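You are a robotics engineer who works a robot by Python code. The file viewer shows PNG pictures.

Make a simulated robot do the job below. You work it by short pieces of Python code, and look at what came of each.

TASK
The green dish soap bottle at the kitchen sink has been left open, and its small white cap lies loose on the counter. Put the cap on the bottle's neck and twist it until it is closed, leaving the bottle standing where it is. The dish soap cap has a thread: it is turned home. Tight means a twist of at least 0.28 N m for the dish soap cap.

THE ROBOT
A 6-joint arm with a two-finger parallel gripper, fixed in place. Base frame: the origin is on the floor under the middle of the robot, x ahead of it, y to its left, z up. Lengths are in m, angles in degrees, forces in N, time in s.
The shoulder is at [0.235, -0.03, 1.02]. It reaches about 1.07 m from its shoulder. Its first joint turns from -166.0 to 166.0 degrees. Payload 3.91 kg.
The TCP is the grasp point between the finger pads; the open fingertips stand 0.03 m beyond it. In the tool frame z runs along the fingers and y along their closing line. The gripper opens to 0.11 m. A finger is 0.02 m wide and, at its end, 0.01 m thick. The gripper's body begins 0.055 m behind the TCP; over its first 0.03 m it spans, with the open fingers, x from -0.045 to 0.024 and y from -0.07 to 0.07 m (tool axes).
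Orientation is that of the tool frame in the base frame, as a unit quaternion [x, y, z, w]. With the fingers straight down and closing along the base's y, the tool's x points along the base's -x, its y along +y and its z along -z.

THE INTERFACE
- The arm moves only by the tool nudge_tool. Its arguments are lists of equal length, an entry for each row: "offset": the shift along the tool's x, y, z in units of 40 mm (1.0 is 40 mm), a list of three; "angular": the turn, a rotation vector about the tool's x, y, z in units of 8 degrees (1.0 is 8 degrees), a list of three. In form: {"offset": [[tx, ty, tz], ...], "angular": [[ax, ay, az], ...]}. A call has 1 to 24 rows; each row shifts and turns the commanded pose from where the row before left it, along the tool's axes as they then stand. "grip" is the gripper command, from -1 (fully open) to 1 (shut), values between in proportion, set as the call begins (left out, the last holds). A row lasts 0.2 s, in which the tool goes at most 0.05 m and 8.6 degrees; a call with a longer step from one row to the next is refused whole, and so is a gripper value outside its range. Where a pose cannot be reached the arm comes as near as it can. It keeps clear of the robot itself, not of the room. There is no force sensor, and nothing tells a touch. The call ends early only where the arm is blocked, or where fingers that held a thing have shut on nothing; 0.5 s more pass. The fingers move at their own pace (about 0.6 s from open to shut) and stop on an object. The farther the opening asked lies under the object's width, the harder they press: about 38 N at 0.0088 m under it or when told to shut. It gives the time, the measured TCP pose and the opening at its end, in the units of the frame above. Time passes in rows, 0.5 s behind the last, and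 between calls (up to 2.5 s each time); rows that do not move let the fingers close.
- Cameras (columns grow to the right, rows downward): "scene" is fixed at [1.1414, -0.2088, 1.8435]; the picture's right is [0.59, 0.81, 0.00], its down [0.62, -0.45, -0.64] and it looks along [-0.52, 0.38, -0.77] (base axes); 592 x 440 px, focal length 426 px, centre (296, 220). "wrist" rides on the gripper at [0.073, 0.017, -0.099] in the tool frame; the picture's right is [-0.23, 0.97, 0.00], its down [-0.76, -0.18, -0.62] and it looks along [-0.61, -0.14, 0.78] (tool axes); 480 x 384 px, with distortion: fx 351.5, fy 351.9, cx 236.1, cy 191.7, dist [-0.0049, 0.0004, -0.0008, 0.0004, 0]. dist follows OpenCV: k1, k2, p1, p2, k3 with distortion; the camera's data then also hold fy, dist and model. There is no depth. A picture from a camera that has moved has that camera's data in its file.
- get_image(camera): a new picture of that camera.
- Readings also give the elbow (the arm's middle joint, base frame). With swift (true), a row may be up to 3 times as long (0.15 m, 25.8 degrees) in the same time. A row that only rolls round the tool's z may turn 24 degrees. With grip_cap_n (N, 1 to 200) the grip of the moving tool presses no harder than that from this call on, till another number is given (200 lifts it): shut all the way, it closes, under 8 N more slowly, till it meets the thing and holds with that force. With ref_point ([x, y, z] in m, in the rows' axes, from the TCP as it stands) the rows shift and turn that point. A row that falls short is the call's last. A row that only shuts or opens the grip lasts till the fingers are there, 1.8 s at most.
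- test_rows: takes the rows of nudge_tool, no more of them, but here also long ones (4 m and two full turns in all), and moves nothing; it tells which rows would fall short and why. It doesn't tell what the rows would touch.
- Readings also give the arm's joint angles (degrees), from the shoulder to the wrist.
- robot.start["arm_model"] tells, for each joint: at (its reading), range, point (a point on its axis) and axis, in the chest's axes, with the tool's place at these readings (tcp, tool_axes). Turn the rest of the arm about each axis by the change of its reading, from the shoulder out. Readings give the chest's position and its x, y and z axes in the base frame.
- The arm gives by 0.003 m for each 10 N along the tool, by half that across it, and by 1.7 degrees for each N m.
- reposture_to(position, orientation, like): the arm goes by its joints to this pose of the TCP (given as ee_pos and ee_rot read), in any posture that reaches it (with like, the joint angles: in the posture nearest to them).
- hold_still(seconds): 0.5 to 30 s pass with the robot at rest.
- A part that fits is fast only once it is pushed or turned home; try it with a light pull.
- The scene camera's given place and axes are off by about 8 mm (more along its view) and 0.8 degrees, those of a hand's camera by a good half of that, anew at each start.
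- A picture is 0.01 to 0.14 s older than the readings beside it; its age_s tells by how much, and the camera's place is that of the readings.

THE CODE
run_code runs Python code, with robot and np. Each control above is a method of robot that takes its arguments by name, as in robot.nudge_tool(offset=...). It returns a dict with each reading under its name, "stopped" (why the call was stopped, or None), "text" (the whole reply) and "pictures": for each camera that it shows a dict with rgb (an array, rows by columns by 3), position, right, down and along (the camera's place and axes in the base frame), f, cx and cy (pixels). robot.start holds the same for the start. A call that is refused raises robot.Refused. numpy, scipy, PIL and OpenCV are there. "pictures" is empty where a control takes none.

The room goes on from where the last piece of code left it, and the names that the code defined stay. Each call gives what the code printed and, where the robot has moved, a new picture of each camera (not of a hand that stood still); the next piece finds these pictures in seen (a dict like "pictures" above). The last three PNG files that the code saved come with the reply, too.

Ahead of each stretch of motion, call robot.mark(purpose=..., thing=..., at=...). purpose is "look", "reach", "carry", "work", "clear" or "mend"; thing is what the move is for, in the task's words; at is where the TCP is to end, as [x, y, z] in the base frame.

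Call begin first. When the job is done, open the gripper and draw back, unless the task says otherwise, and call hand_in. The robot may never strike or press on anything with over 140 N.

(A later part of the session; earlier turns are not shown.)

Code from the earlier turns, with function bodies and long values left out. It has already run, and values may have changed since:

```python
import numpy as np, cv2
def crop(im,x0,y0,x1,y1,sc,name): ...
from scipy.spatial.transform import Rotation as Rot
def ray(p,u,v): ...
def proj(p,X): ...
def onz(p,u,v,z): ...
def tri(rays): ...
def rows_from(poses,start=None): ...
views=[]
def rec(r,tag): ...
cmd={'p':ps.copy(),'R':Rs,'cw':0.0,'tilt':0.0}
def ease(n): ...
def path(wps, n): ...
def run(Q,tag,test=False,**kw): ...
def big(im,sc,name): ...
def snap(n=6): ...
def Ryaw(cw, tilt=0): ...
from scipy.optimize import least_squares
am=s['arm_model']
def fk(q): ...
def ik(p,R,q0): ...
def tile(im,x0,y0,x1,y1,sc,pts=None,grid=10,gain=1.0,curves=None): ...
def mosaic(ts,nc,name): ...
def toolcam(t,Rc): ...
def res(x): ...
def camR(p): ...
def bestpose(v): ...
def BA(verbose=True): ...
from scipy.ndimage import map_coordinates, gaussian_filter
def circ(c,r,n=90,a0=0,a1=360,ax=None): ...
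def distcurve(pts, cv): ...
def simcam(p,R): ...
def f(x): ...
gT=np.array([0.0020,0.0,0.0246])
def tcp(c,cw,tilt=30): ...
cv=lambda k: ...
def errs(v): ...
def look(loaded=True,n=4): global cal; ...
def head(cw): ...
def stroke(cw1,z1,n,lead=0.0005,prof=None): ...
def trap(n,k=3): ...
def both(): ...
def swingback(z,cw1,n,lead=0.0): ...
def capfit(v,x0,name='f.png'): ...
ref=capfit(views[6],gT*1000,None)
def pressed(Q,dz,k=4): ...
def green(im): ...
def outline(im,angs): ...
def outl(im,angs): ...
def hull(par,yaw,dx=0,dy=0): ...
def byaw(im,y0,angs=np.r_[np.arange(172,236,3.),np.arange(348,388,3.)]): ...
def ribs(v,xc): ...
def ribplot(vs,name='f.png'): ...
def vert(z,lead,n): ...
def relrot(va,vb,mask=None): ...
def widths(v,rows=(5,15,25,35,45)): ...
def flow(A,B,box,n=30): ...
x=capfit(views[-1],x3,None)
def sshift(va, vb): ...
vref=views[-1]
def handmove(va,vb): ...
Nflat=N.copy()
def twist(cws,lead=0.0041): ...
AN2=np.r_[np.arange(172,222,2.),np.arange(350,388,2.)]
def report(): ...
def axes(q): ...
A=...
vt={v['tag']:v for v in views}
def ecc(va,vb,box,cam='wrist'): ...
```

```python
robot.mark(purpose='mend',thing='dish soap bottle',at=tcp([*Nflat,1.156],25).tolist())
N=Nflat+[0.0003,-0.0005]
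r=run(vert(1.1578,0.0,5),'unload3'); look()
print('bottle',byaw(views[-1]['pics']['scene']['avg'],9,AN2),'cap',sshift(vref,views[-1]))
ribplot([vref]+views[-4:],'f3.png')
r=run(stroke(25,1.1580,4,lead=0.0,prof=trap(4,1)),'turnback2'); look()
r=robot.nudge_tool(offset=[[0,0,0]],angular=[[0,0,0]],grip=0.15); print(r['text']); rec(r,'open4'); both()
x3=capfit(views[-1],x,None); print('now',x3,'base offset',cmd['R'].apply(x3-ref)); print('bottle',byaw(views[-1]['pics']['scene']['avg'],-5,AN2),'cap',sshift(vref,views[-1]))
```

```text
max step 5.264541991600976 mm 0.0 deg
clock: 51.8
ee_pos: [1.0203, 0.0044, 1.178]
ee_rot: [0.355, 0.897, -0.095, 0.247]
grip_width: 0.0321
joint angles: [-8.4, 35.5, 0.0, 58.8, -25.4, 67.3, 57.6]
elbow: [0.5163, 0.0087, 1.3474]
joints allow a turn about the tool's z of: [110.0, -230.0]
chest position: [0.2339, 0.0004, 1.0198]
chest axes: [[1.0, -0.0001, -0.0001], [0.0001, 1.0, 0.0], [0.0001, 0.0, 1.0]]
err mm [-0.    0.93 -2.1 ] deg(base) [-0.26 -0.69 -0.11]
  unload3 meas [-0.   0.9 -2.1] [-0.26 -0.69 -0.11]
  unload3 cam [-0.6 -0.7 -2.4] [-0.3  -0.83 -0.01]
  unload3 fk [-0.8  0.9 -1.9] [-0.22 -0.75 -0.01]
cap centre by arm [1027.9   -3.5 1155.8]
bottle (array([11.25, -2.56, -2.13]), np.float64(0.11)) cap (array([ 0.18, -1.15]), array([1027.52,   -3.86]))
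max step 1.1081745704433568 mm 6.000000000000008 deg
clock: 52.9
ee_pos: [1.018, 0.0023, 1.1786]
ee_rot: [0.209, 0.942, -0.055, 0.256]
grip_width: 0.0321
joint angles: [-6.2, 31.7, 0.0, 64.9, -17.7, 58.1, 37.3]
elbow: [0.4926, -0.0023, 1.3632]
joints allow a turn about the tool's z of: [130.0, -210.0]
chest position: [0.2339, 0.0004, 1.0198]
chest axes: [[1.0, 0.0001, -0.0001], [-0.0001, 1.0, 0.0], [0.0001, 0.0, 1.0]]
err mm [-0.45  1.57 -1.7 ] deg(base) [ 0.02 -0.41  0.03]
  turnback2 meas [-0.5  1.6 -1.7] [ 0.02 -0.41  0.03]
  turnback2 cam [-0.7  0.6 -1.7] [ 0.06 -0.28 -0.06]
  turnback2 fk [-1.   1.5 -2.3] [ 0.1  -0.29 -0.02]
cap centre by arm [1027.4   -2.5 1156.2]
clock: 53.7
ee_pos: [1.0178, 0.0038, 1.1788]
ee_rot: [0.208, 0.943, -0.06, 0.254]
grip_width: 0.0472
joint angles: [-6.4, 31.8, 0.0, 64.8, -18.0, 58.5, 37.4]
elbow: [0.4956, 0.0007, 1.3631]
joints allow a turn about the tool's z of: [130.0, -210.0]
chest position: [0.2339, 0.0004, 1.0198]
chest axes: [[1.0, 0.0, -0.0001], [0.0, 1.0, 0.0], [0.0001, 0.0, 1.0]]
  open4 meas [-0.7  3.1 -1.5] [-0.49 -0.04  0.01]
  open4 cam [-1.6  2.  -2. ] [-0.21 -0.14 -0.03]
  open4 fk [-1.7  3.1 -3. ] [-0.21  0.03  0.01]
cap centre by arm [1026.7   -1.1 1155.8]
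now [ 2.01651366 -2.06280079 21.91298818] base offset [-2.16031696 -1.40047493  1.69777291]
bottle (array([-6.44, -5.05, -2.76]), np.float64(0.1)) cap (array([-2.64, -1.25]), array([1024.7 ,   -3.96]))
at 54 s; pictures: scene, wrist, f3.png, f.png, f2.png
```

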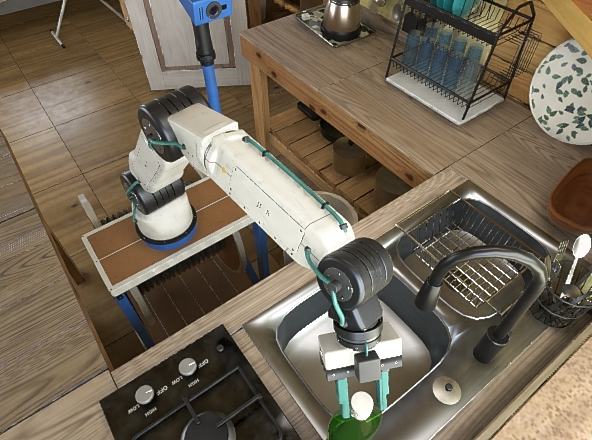

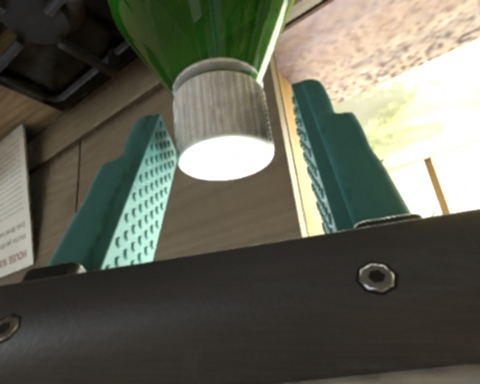

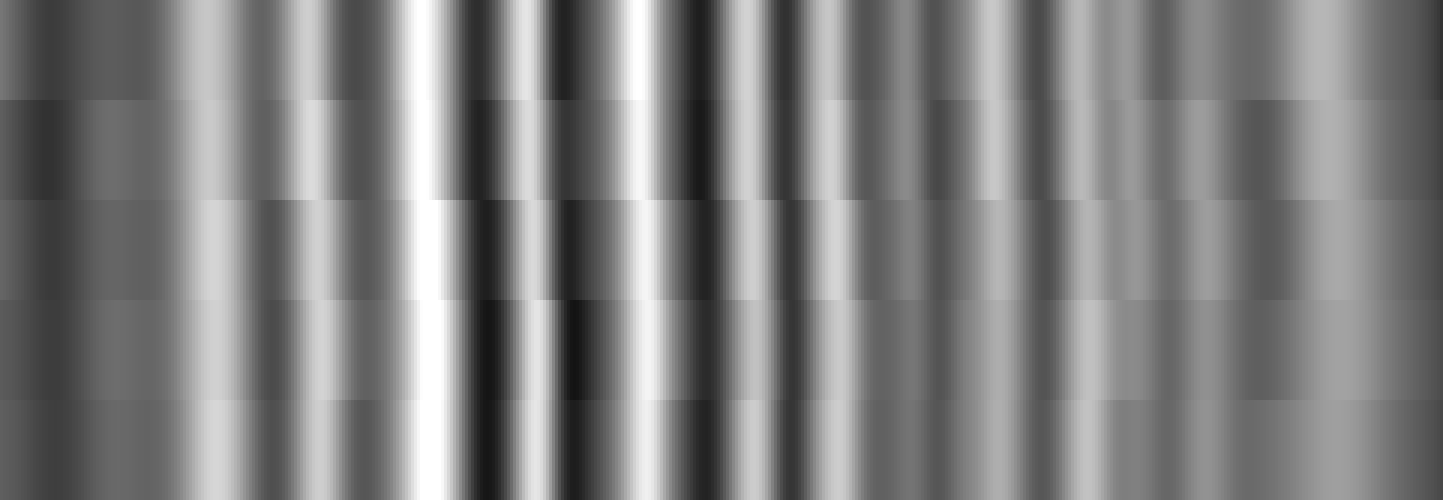

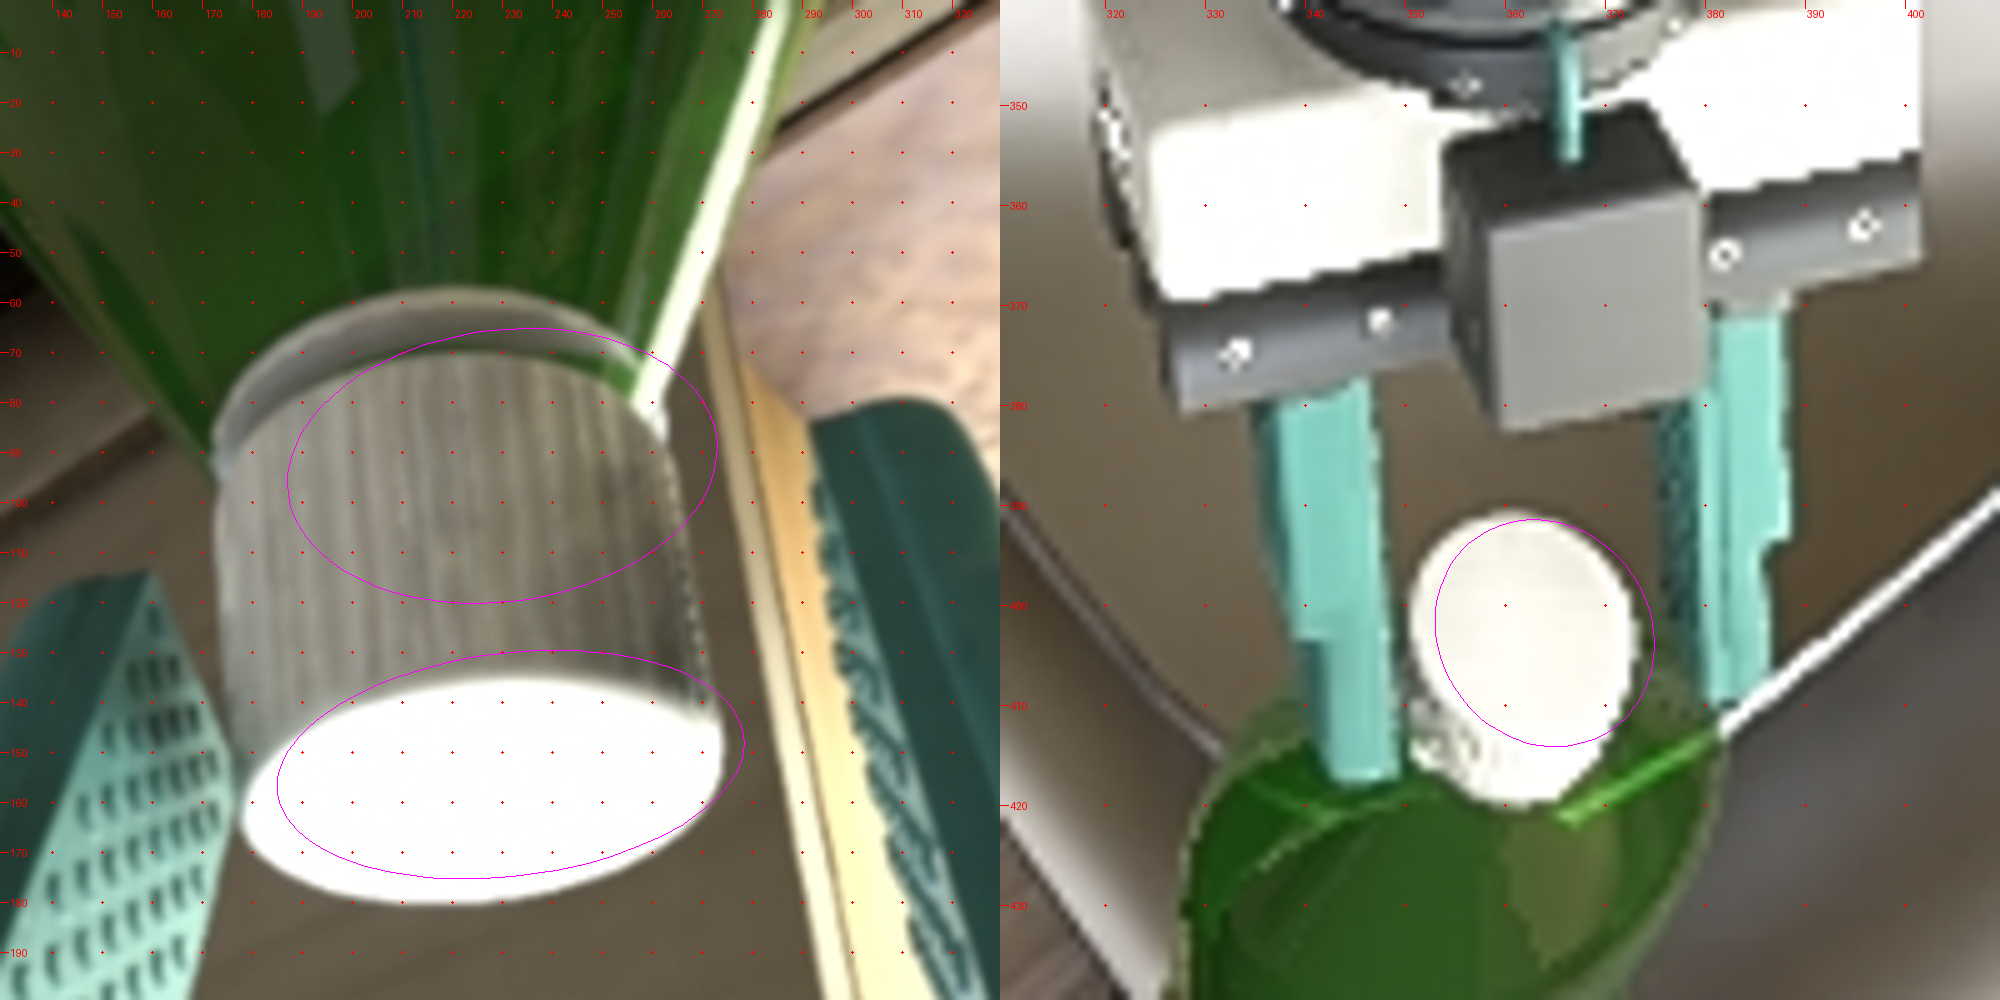

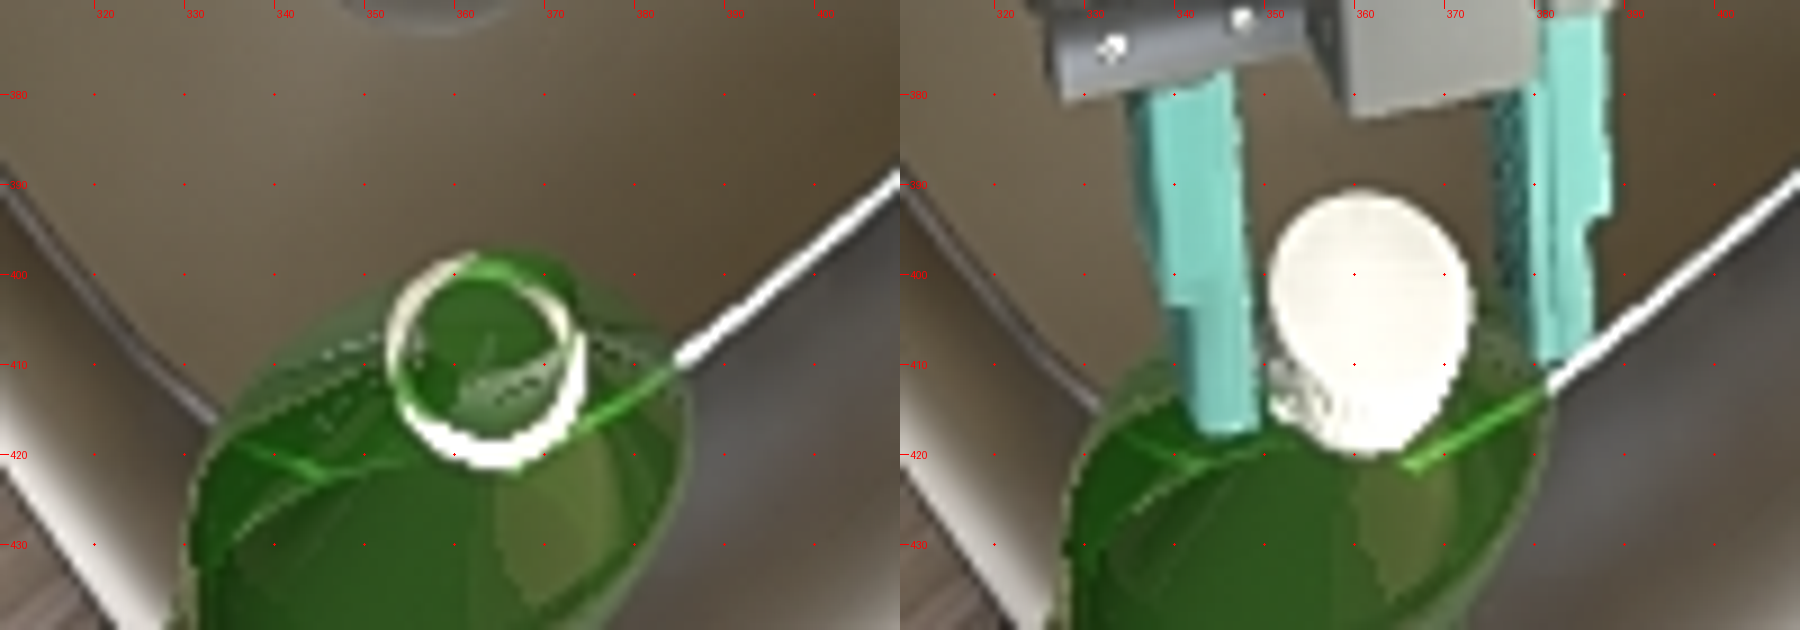

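```python
c0=cmd['p']+cmd['R'].apply([0,0,0.0215])
gT=np.array([0,0,0.0215]); TILT=5; Rct=Ryaw(0,TILT).inv()
Cc=np.array([1.0252,-0.0046,1.1594])
Q=[]
for t in ease(7):
    cw=25+(-3-25)*t; tl=30+(TILT-30)*t; Q.append([*tcp(c0+(Cc-c0)*t,cw,tl),cw,tl])
robot.mark(purpose='reach',thing='dish soap cap',at=list(Q[-1][:3]))
run(np.array(Q),'',test=True); r=run(np.array(Q),'upright'); look()
x3=capfit(views[-1],[0,0,21],'f2.png'); print('now',x3)
```

```text
max step 1.6985286632513605 mm 8.350863730492216 deg
every row is in reach
max step 1.6985286632513605 mm 8.350863730492216 deg
clock: 55.6
ee_pos: [1.0234, -0.0031, 1.1807]
ee_rot: [-0.026, 0.999, 0.001, 0.044]
grip_width: 0.0472
joint angles: [-1.9, 49.6, 0.0, 30.2, 0.0, 95.1, -1.0]
elbow: [0.5903, -0.0171, 1.2678]
joints allow a turn about the tool's z of: [170.0, -170.0]
chest position: [0.2339, 0.0004, 1.0198]
chest axes: [[1.0, 0.0, -0.0002], [0.0, 1.0, 0.0], [0.0002, 0.0, 1.0]]
err mm [ 0.07  1.6  -0.12] deg(base) [-0.01 -0.04 -0.02]
  upright meas [ 0.1  1.6 -0.1] [-0.01 -0.04 -0.02]
  upright cam [ 0.2  0.5 -0.9] [ 0.02 -0.32 -0.08]
  upright fk [-0.8  1.3 -1.6] [-0.09 -0.11 -0.1 ]
cap centre by arm [1025.1   -3.5 1158.5]
now [ 0.91901261  0.20049559 20.25472615]
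at 56 s; pictures: scene, wrist, f.png, f2.png
```

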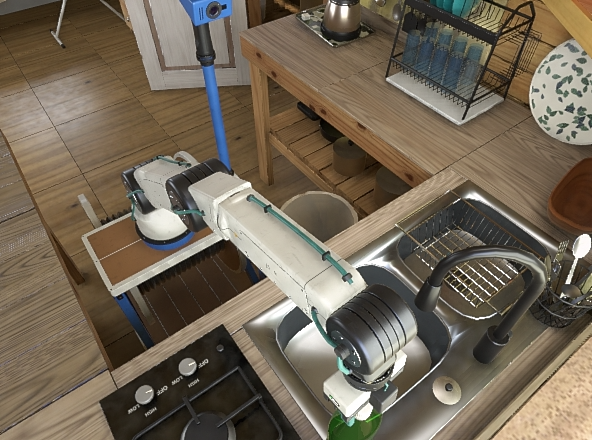

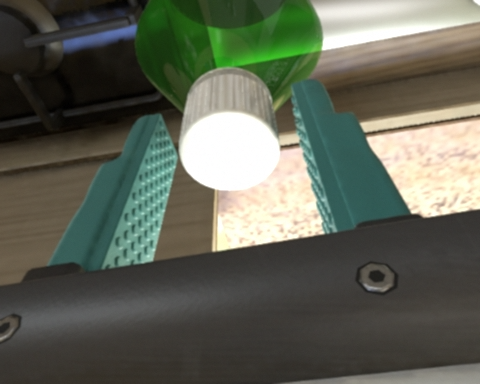

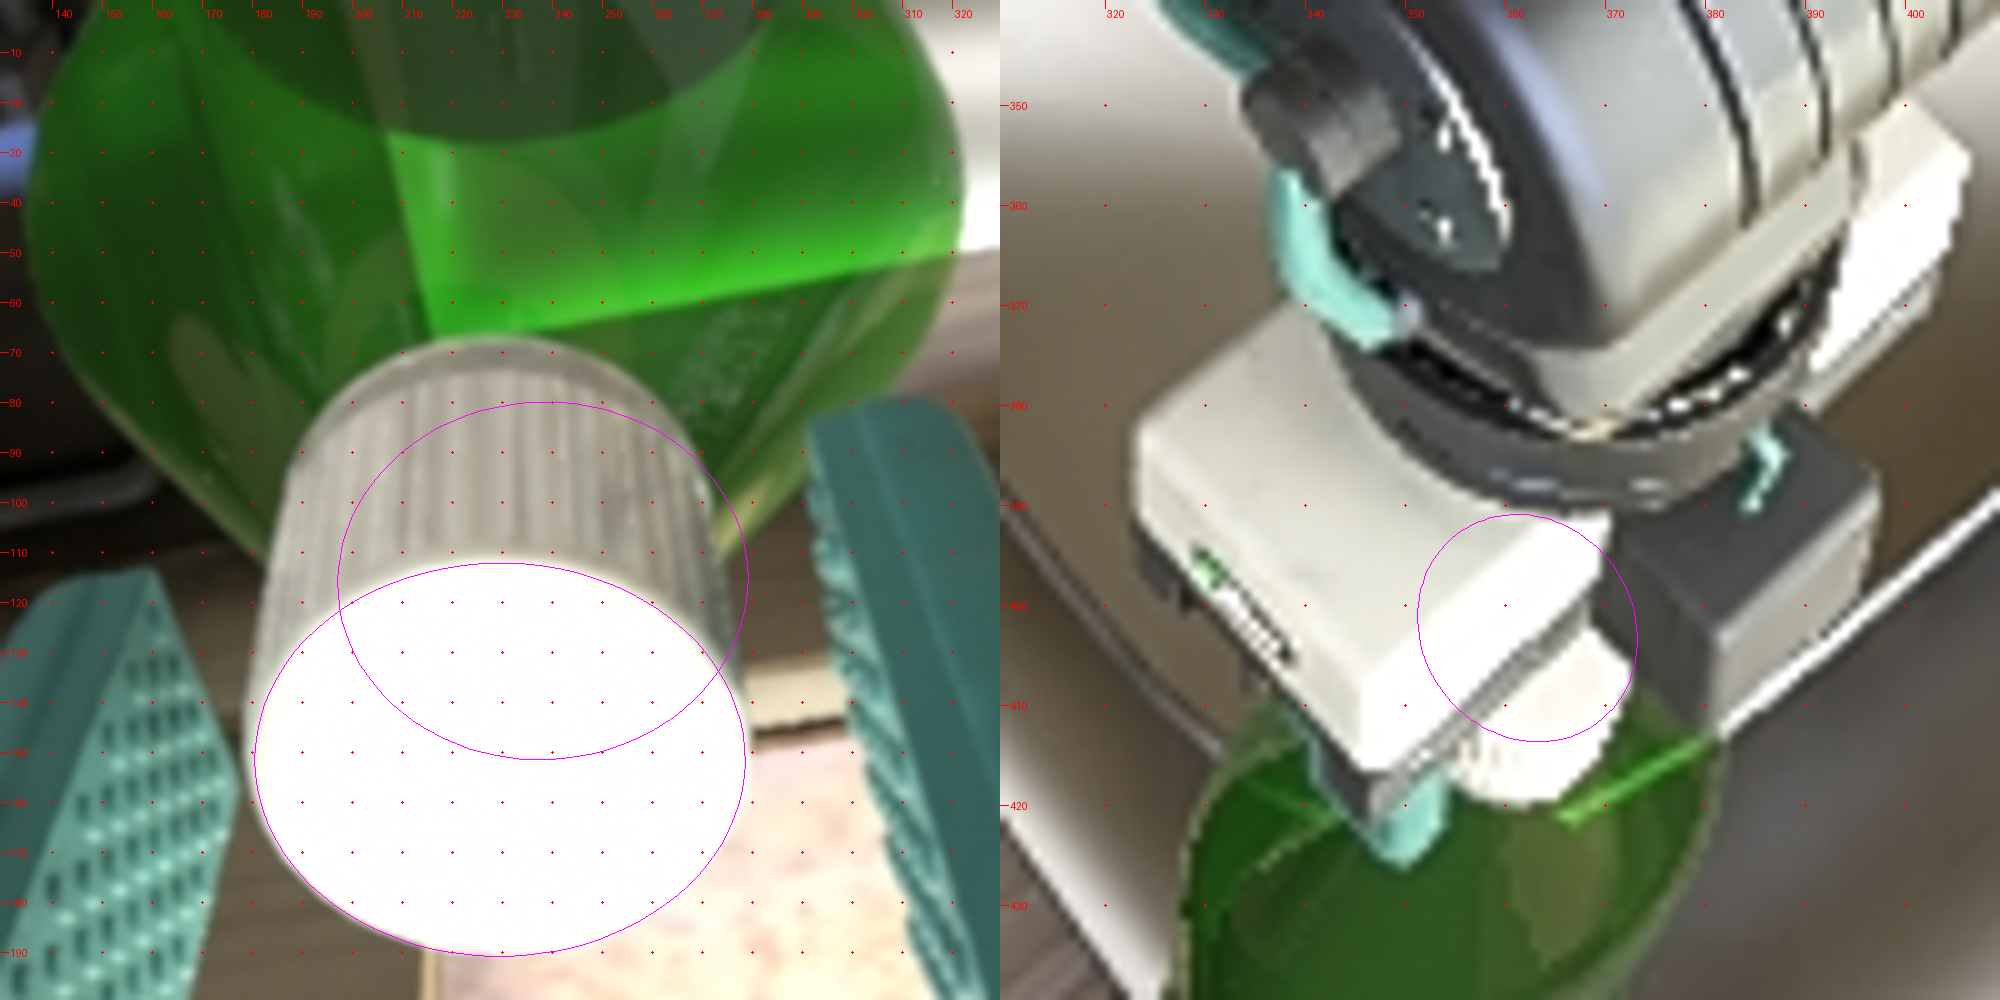

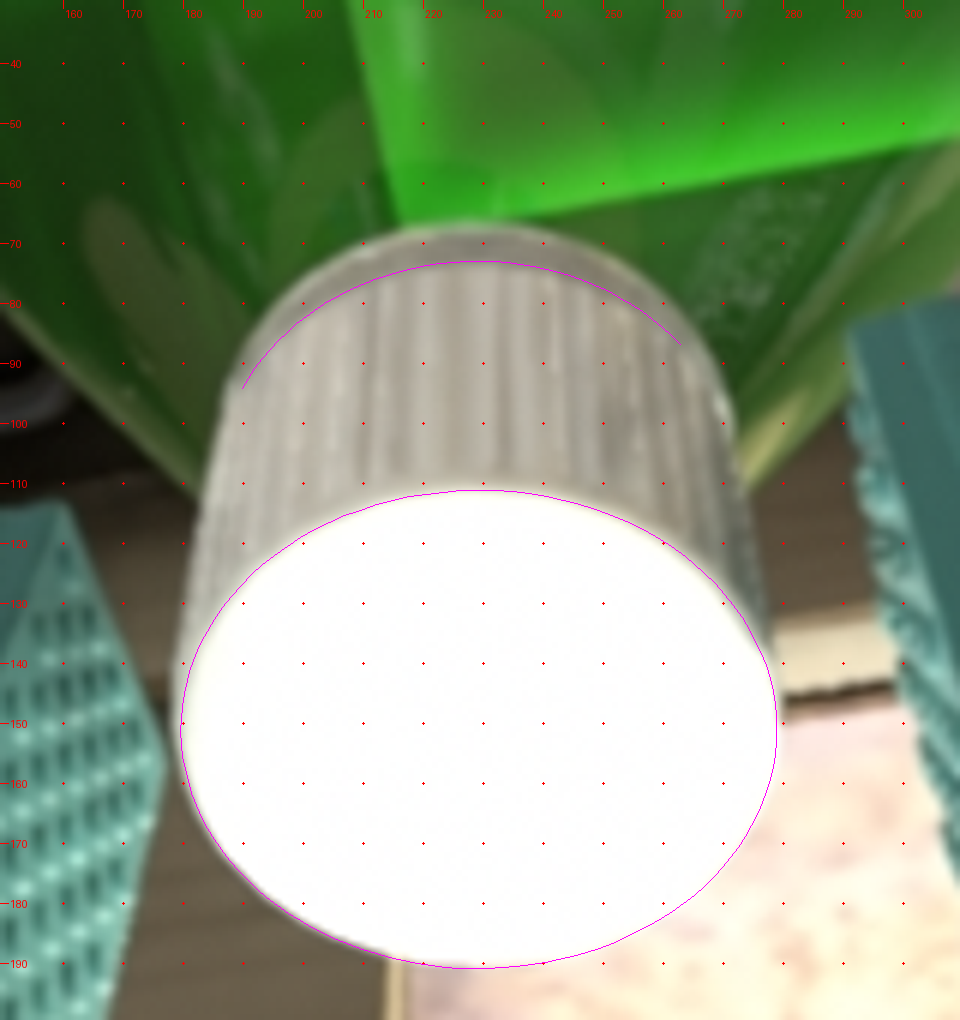

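```python
r=robot.nudge_tool(offset=[[0,0,0]],angular=[[0,0,0]],grip=1); print(r['text']); rec(r,'shut4'); look()
vref=views[-1]; x=capfit(vref,x3,None); print(x)
AN3=np.r_[np.arange(172,214,1.5),np.arange(345,392,1.5)]
print('bottle',byaw(views[-2]['pics']['scene']['avg'],-6,AN3),byaw(vref['pics']['scene']['avg'],-6,AN3))
def handmove(va,vb):
    A=va['pics']['wrist']['avg'].mean(2);B=vb['pics']['wrist']['avg'].mean(2)
    def nm(I):
        m=gaussian_filter(I,8);sd=np.sqrt(gaussian_filter((I-m)**2,8))+4; return np.clip(128+50*(I-m)/sd,0,255).round().astype(np.uint8)
    A8,B8=nm(A),nm(B); wc=va['wc']; X=[];Qq=[]
    for bx,zz in (((405,135,465,195),None),((228,203,300,228),None),((10,10,120,125),0.92)):
        m=np.zeros_like(A8);m[bx[1]:bx[3],bx[0]:bx[2]]=255
        p=cv2.goodFeaturesToTrack(A8,25,.1,6,mask=m,blockSize=7)
        Xi=np.array([onz(wc,u,v,zz or 0.99) for u,v in p[:,0]])
        q,st,_=cv2.calcOpticalFlowPyrLK(A8,B8,p,proj(vb['wc'],Xi).astype(np.float32)[:,None],winSize=(17,17),maxLevel=1,flags=cv2.OPTFLOW_USE_INITIAL_FLOW)
        X+=list(Xi);Qq+=list(q[:,0])
    X=np.array(X);Qq=np.array(Qq);p_,R_=bestpose(va);c=p_+R_.apply(gT)
    def f(x):
        dR=Rot.from_rotvec(np.radians(x[3:])); return np.r_[(proj(simcam(c+dR.apply(p_-c)+x[:3]/1000,dR*R_),X)-Qq).ravel(),x[:3]*.1]
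    so=least_squares(f,np.r_[0,0,0,np.degrees((bestpose(vb)[1]*R_.inv()).as_rotvec())],loss='cauchy',f_scale=.3)
    cm=np.degrees((vb['cR']*va['cR'].inv()).as_rotvec())
    return dict(mm=so.x[:3].round(2),deg=so.x[3:].round(2),lag_tool=R_.inv().apply(cm-so.x[3:]).round(2),res=np.median(np.abs(so.fun)).round(2))
def report(y0=-5):
    print(handmove(vref,views[-1])); print('cap in hand',capfit(views[-1],x,None)); print('bottle',byaw(views[-1]['pics']['scene']['avg'],y0,AN3))
robot.mark(purpose='work',thing='dish soap cap',at=cmd['p'].tolist())
pFree=cmd['p'].copy()
r=run(path([(*(pFree+[0.0008,0,-0.018]),cmd['cw'],TILT)],6),'press3'); look(); report()
```

```text
clock: 56.8
ee_pos: [1.0237, -0.0032, 1.1803]
ee_rot: [-0.026, 0.999, 0.001, 0.044]
grip_width: 0.0324
joint angles: [-1.9, 49.8, 0.0, 29.9, 0.0, 95.3, -1.0]
elbow: [0.5904, -0.0187, 1.2681]
joints allow a turn about the tool's z of: [170.0, -170.0]
chest position: [0.2339, 0.0004, 1.0198]
chest axes: [[1.0, 0.0, -0.0001], [0.0, 1.0, 0.0], [0.0001, 0.0, 1.0]]
  shut4 meas [ 0.4  1.5 -0.5] [-0.01 -0.04 -0.02]
  shut4 cam [ 0.6  0.4 -1.3] [ 0.03 -0.27 -0.1 ]
  shut4 fk [-0.5  1.3 -2.1] [-0.09 -0.01 -0.1 ]
cap centre by arm [1025.4   -3.6 1158.1]
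[ 0.70796805  0.21556318 20.74736853]
bottle (array([-6.6 , -4.97, -3.07]), np.float64(0.11)) (array([-6.61, -4.85, -3.07]), np.float64(0.11))
max step 4.504442251822253 mm 0.0 deg
clock: 58.2
ee_pos: [1.0211, -0.0031, 1.1798]
ee_rot: [-0.025, 0.998, 0.0, 0.05]
grip_width: 0.0324
joint angles: [-1.9, 48.4, 0.0, 32.6, 0.0, 93.3, -1.0]
elbow: [0.5854, -0.018, 1.2726]
joints allow a turn about the tool's z of: [170.0, -170.0]
chest position: [0.2344, -0.0007, 1.0205]
chest axes: [[1.0, 0.0001, 0.001], [-0.0001, 1.0, 0.0], [-0.001, 0.0, 1.0]]
err mm [-3.03  1.6  16.98] deg(base) [-0.11 -0.74 -0.14]
  press3 meas [-3.   1.6 17. ] [-0.11 -0.74 -0.14]
  press3 cam [-3.4  0.8 16. ] [ 0.03 -0.8  -0.14]
  press3 fk [-2.3  1.3 15.2] [-0.07 -0.71 -0.1 ]
cap centre by arm [1023.4   -3.4 1157.5]
Traceback (most recent call last):
  File "code50", line 27, in <module>
    r=run(path([(*(pFree+[0.0008,0,-0.018]),cmd['cw'],TILT)],6),'press3'); look(); report()
                                                                                   ~~~~~~^^
  File "code50", line 24, in report
    print(handmove(vref,views[-1])); print('cap in hand',capfit(views[-1],x,None)); print('bottle',byaw(views[-1]['pics']['scene']['avg'],y0,AN3))
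          ~~~~~~~~^^^^^^^^^^^^^^^^
  File "code50", line 15, in handmove
    q,st,_=cv2.calcOpticalFlowPyrLK(A8,B8,p,proj(vb['wc'],Xi).astype(np.float32)[:,None],winSize=(17,17),maxLevel=1,flags=cv2.OPTFLOW_USE_INITIAL_FLOW)
           ~~~~~~~~~~~~~~~~~~~~~~~~^^^^^^^^^^^^^^^^^^^^^^^^^^^^^^^^^^^^^^^^^^^^^^^^^^^^^^^^^^^^^^^^^^^^^^^^^^^^^^^^^^^^^^^^^^^^^^^^^^^^^^^^^^^^^^^^^^^^
cv2.error: OpenCV(4.12.0) :-1: error: (-5:Bad argument) in function 'calcOpticalFlowPyrLK'
> Overload resolution failed:
>  - Layout of the output array nextPts is incompatible with cv::Mat
>  - Expected Ptr<cv::UMat> for argument 'nextPts'
at 58 s; pictures: scene, wrist, f.png
```

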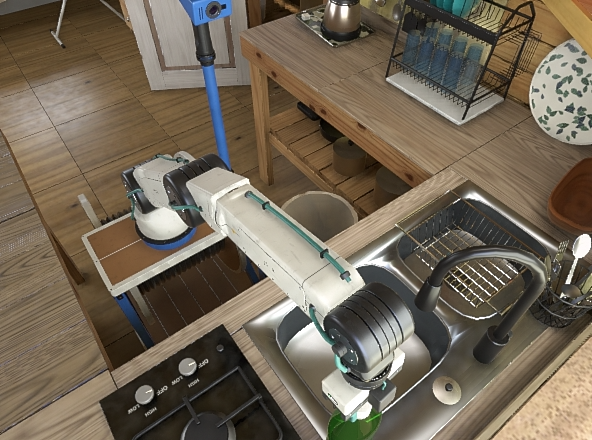

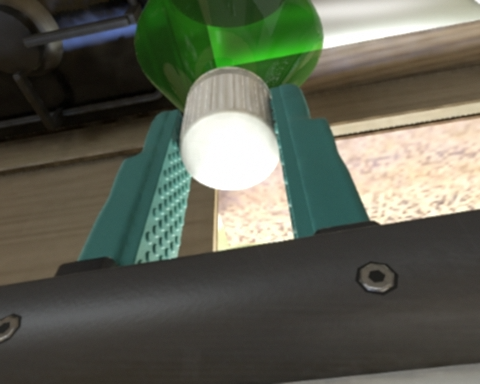

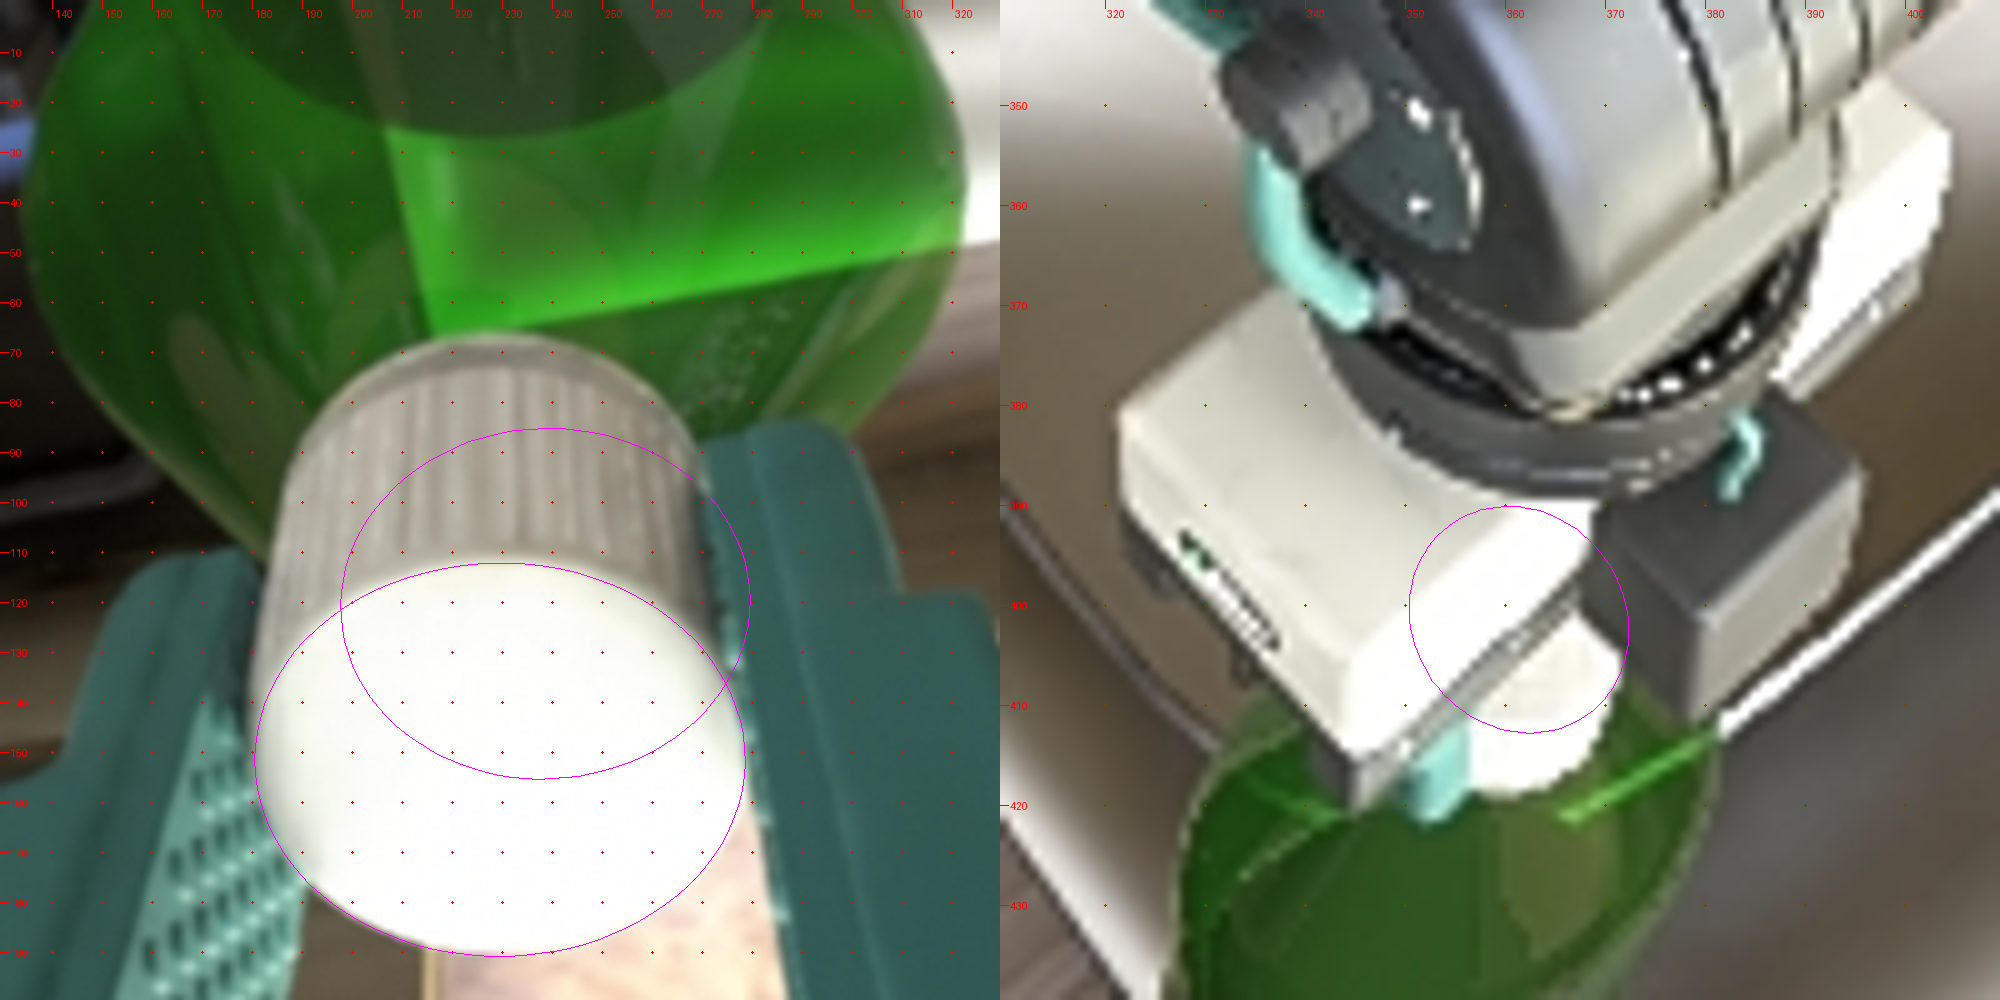

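```python
def handmove(va,vb):
    A=va['pics']['wrist']['avg'].mean(2);B=vb['pics']['wrist']['avg'].mean(2)
    def nm(I):
        m=gaussian_filter(I,8);sd=np.sqrt(gaussian_filter((I-m)**2,8))+4; return np.clip(128+50*(I-m)/sd,0,255).round().astype(np.uint8)
    A8,B8=nm(A),nm(B); wc=va['wc']; X=[];Qq=[]
    for bx,zz in (((405,135,465,195),None),((228,203,280,228),None),((10,10,120,125),0.92)):
        m=np.zeros_like(A8);m[bx[1]:bx[3],bx[0]:bx[2]]=255
        p=cv2.goodFeaturesToTrack(A8,25,.1,6,mask=m,blockSize=7)
        Xi=np.array([onz(wc,u,v,zz or 1.02) for u,v in p[:,0]])
        g=np.ascontiguousarray(proj(vb['wc'],Xi).astype(np.float32).reshape(-1,1,2)).copy()
        q,st,_=cv2.calcOpticalFlowPyrLK(A8,B8,p,g,winSize=(17,17),maxLevel=1,flags=cv2.OPTFLOW_USE_INITIAL_FLOW)
        X+=list(Xi);Qq+=list(q[:,0])
    X=np.array(X);Qq=np.array(Qq);p_,R_=bestpose(va);c=p_+R_.apply(gT)
    def f(x):
        dR=Rot.from_rotvec(np.radians(x[3:])); return np.r_[(proj(simcam(c+dR.apply(p_-c)+x[:3]/1000,dR*R_),X)-Qq).ravel(),x[:3]*.1]
    so=least_squares(f,np.r_[0,0,0,np.degrees((bestpose(vb)[1]*R_.inv()).as_rotvec())],loss='cauchy',f_scale=.3)
    cm=np.degrees((vb['cR']*va['cR'].inv()).as_rotvec())
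    return dict(mm=so.x[:3].round(2),deg=so.x[3:].round(2),lag_tool=R_.inv().apply(cm-so.x[3:]).round(2),res=np.median(np.abs(so.fun)).round(2))
report()
pP=pFree+[0.0036,0,-0.018]
r=run(path([(*pP,cmd['cw'],TILT-0.6)],2),'press3b'); look(); report()
```

```text
{'mm': array([-1.72,  0.65,  0.43]), 'deg': array([-0.01, -0.62, -0.16]), 'lag_tool': array([-0.05,  0.61, -0.15]), 'res': np.float64(0.07)}
cap in hand [ 0.69209034  0.21738603 20.78297334]
bottle (array([-6.22, -6.12, -3.11]), np.float64(0.11))
max step 1.4000000000000679 mm 0.29999999999999966 deg
clock: 59.0
ee_pos: [1.023, -0.0041, 1.1798]
ee_rot: [-0.025, 0.999, 0.002, 0.044]
grip_width: 0.0324
joint angles: [-1.9, 50.3, 0.0, 29.2, 0.1, 95.5, -1.0]
elbow: [0.5895, -0.0192, 1.2609]
joints allow a turn about the tool's z of: [170.0, -170.0]
chest position: [0.2343, -0.0007, 1.0205]
chest axes: [[1.0, 0.0, 0.0011], [0.0, 1.0, 0.0], [-0.0011, 0.0, 1.0]]
err mm [-3.93  0.6  16.98] deg(base) [ 0.14 -0.64 -0.13]
  press3b meas [-3.9  0.6 17. ] [ 0.14 -0.64 -0.13]
  press3b cam [-4.2  1.2 16. ] [-0.01 -0.68 -0.21]
  press3b fk [-2.4  1.7 14.2] [ 0.04 -0.61 -0.09]
cap centre by arm [1025.3   -3.4 1157.1]
{'mm': array([ 0.11,  0.07, -0.12]), 'deg': array([ 0.03, -0.06, -0.06]), 'lag_tool': array([ 0.02,  0.66, -0.06]), 'res': np.float64(0.02)}
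cap in hand [ 0.78433459  0.22518089 20.6609565 ]
bottle (array([-6.61, -4.71, -3.14]), np.float64(0.13))
at 59 s; pictures: scene, wrist, f.png
```

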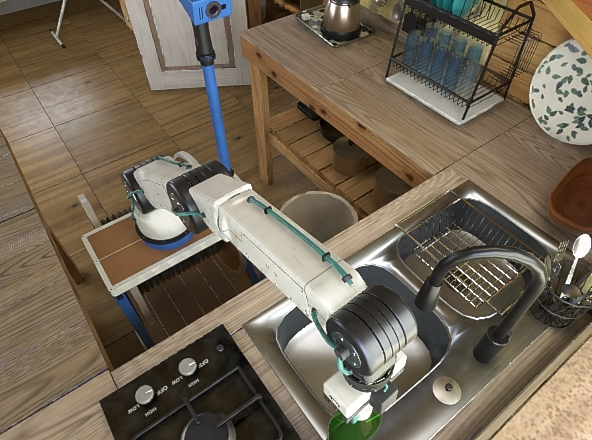

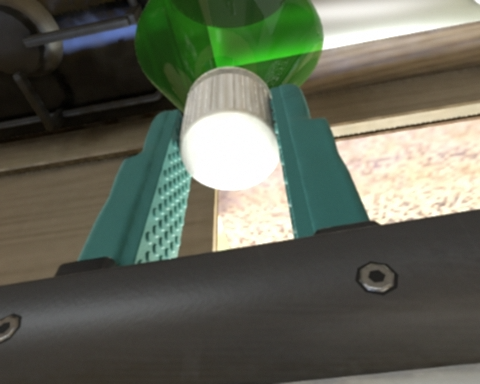

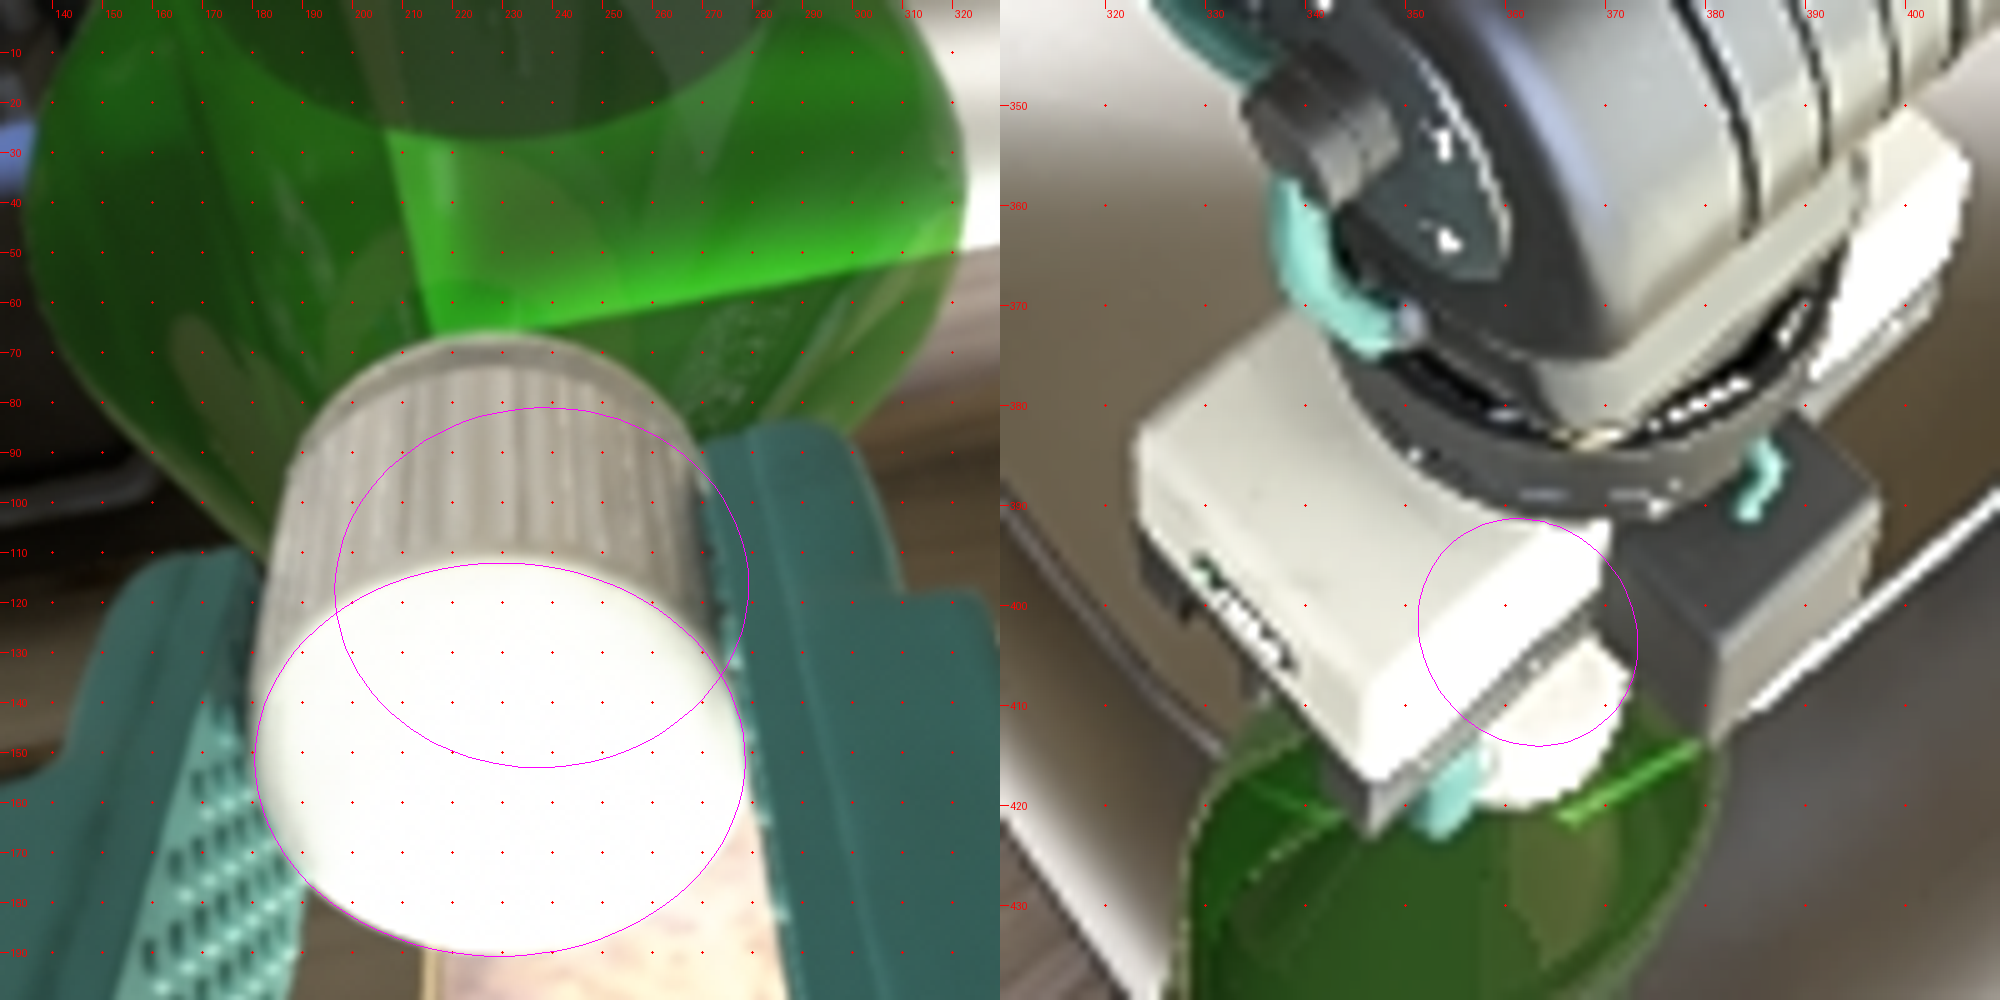

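```python
def runposes(poses,tag,**kw):
    o,a=rows_from(poses); r=robot.nudge_tool(offset=o,angular=a,**kw)
    cmd.update(p=np.array(poses[-1][0]),R=poses[-1][1]); print(r['text']); rec(r,tag); return r
def roll(angs,tag):
    return runposes([(cmd['p'],cmd['R']*Rot.from_euler('z',a,degrees=True)) for a in angs],tag)
r=roll([.5,1.1,1.6,2.0],'roll1'); look(); report(); ribplot([vref]+views[-2:],'f3.png')
```

```text
clock: 60.1
ee_pos: [1.0229, -0.0042, 1.1798]
ee_rot: [-0.013, 0.999, 0.001, 0.044]
grip_width: 0.0324
joint angles: [-1.9, 50.2, 0.0, 29.3, 0.0, 95.5, 0.5]
elbow: [0.5895, -0.0192, 1.2609]
joints allow a turn about the tool's z of: [170.0, -170.0]
chest position: [0.2344, -0.0007, 1.0205]
chest axes: [[1.0, 0.0, 0.001], [0.0, 1.0, -0.0001], [-0.001, 0.0001, 1.0]]
  roll1 meas [-4.   0.5 17. ] [-0.09 -0.65  0.49]
  roll1 cam [-4.1  0.2 17. ] [-0.09 -0.89  0.26]
  roll1 fk [-2.8  1.4 14.8] [-0.1  -0.62  0.4 ]
cap centre by arm [1025.2   -4.  1157.7]
{'mm': array([ 0.02, -0.44, -0.22]), 'deg': array([ 0.15, -0.1 , -1.33]), 'lag_tool': array([0.04, 0.7 , 0.66]), 'res': np.float64(0.06)}
cap in hand [ 0.69754763  0.20616668 20.84610011]
bottle (array([-6.67, -4.84, -3.12]), np.float64(0.1))
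at 60 s; pictures: scene, wrist, f.png, f3.png
```

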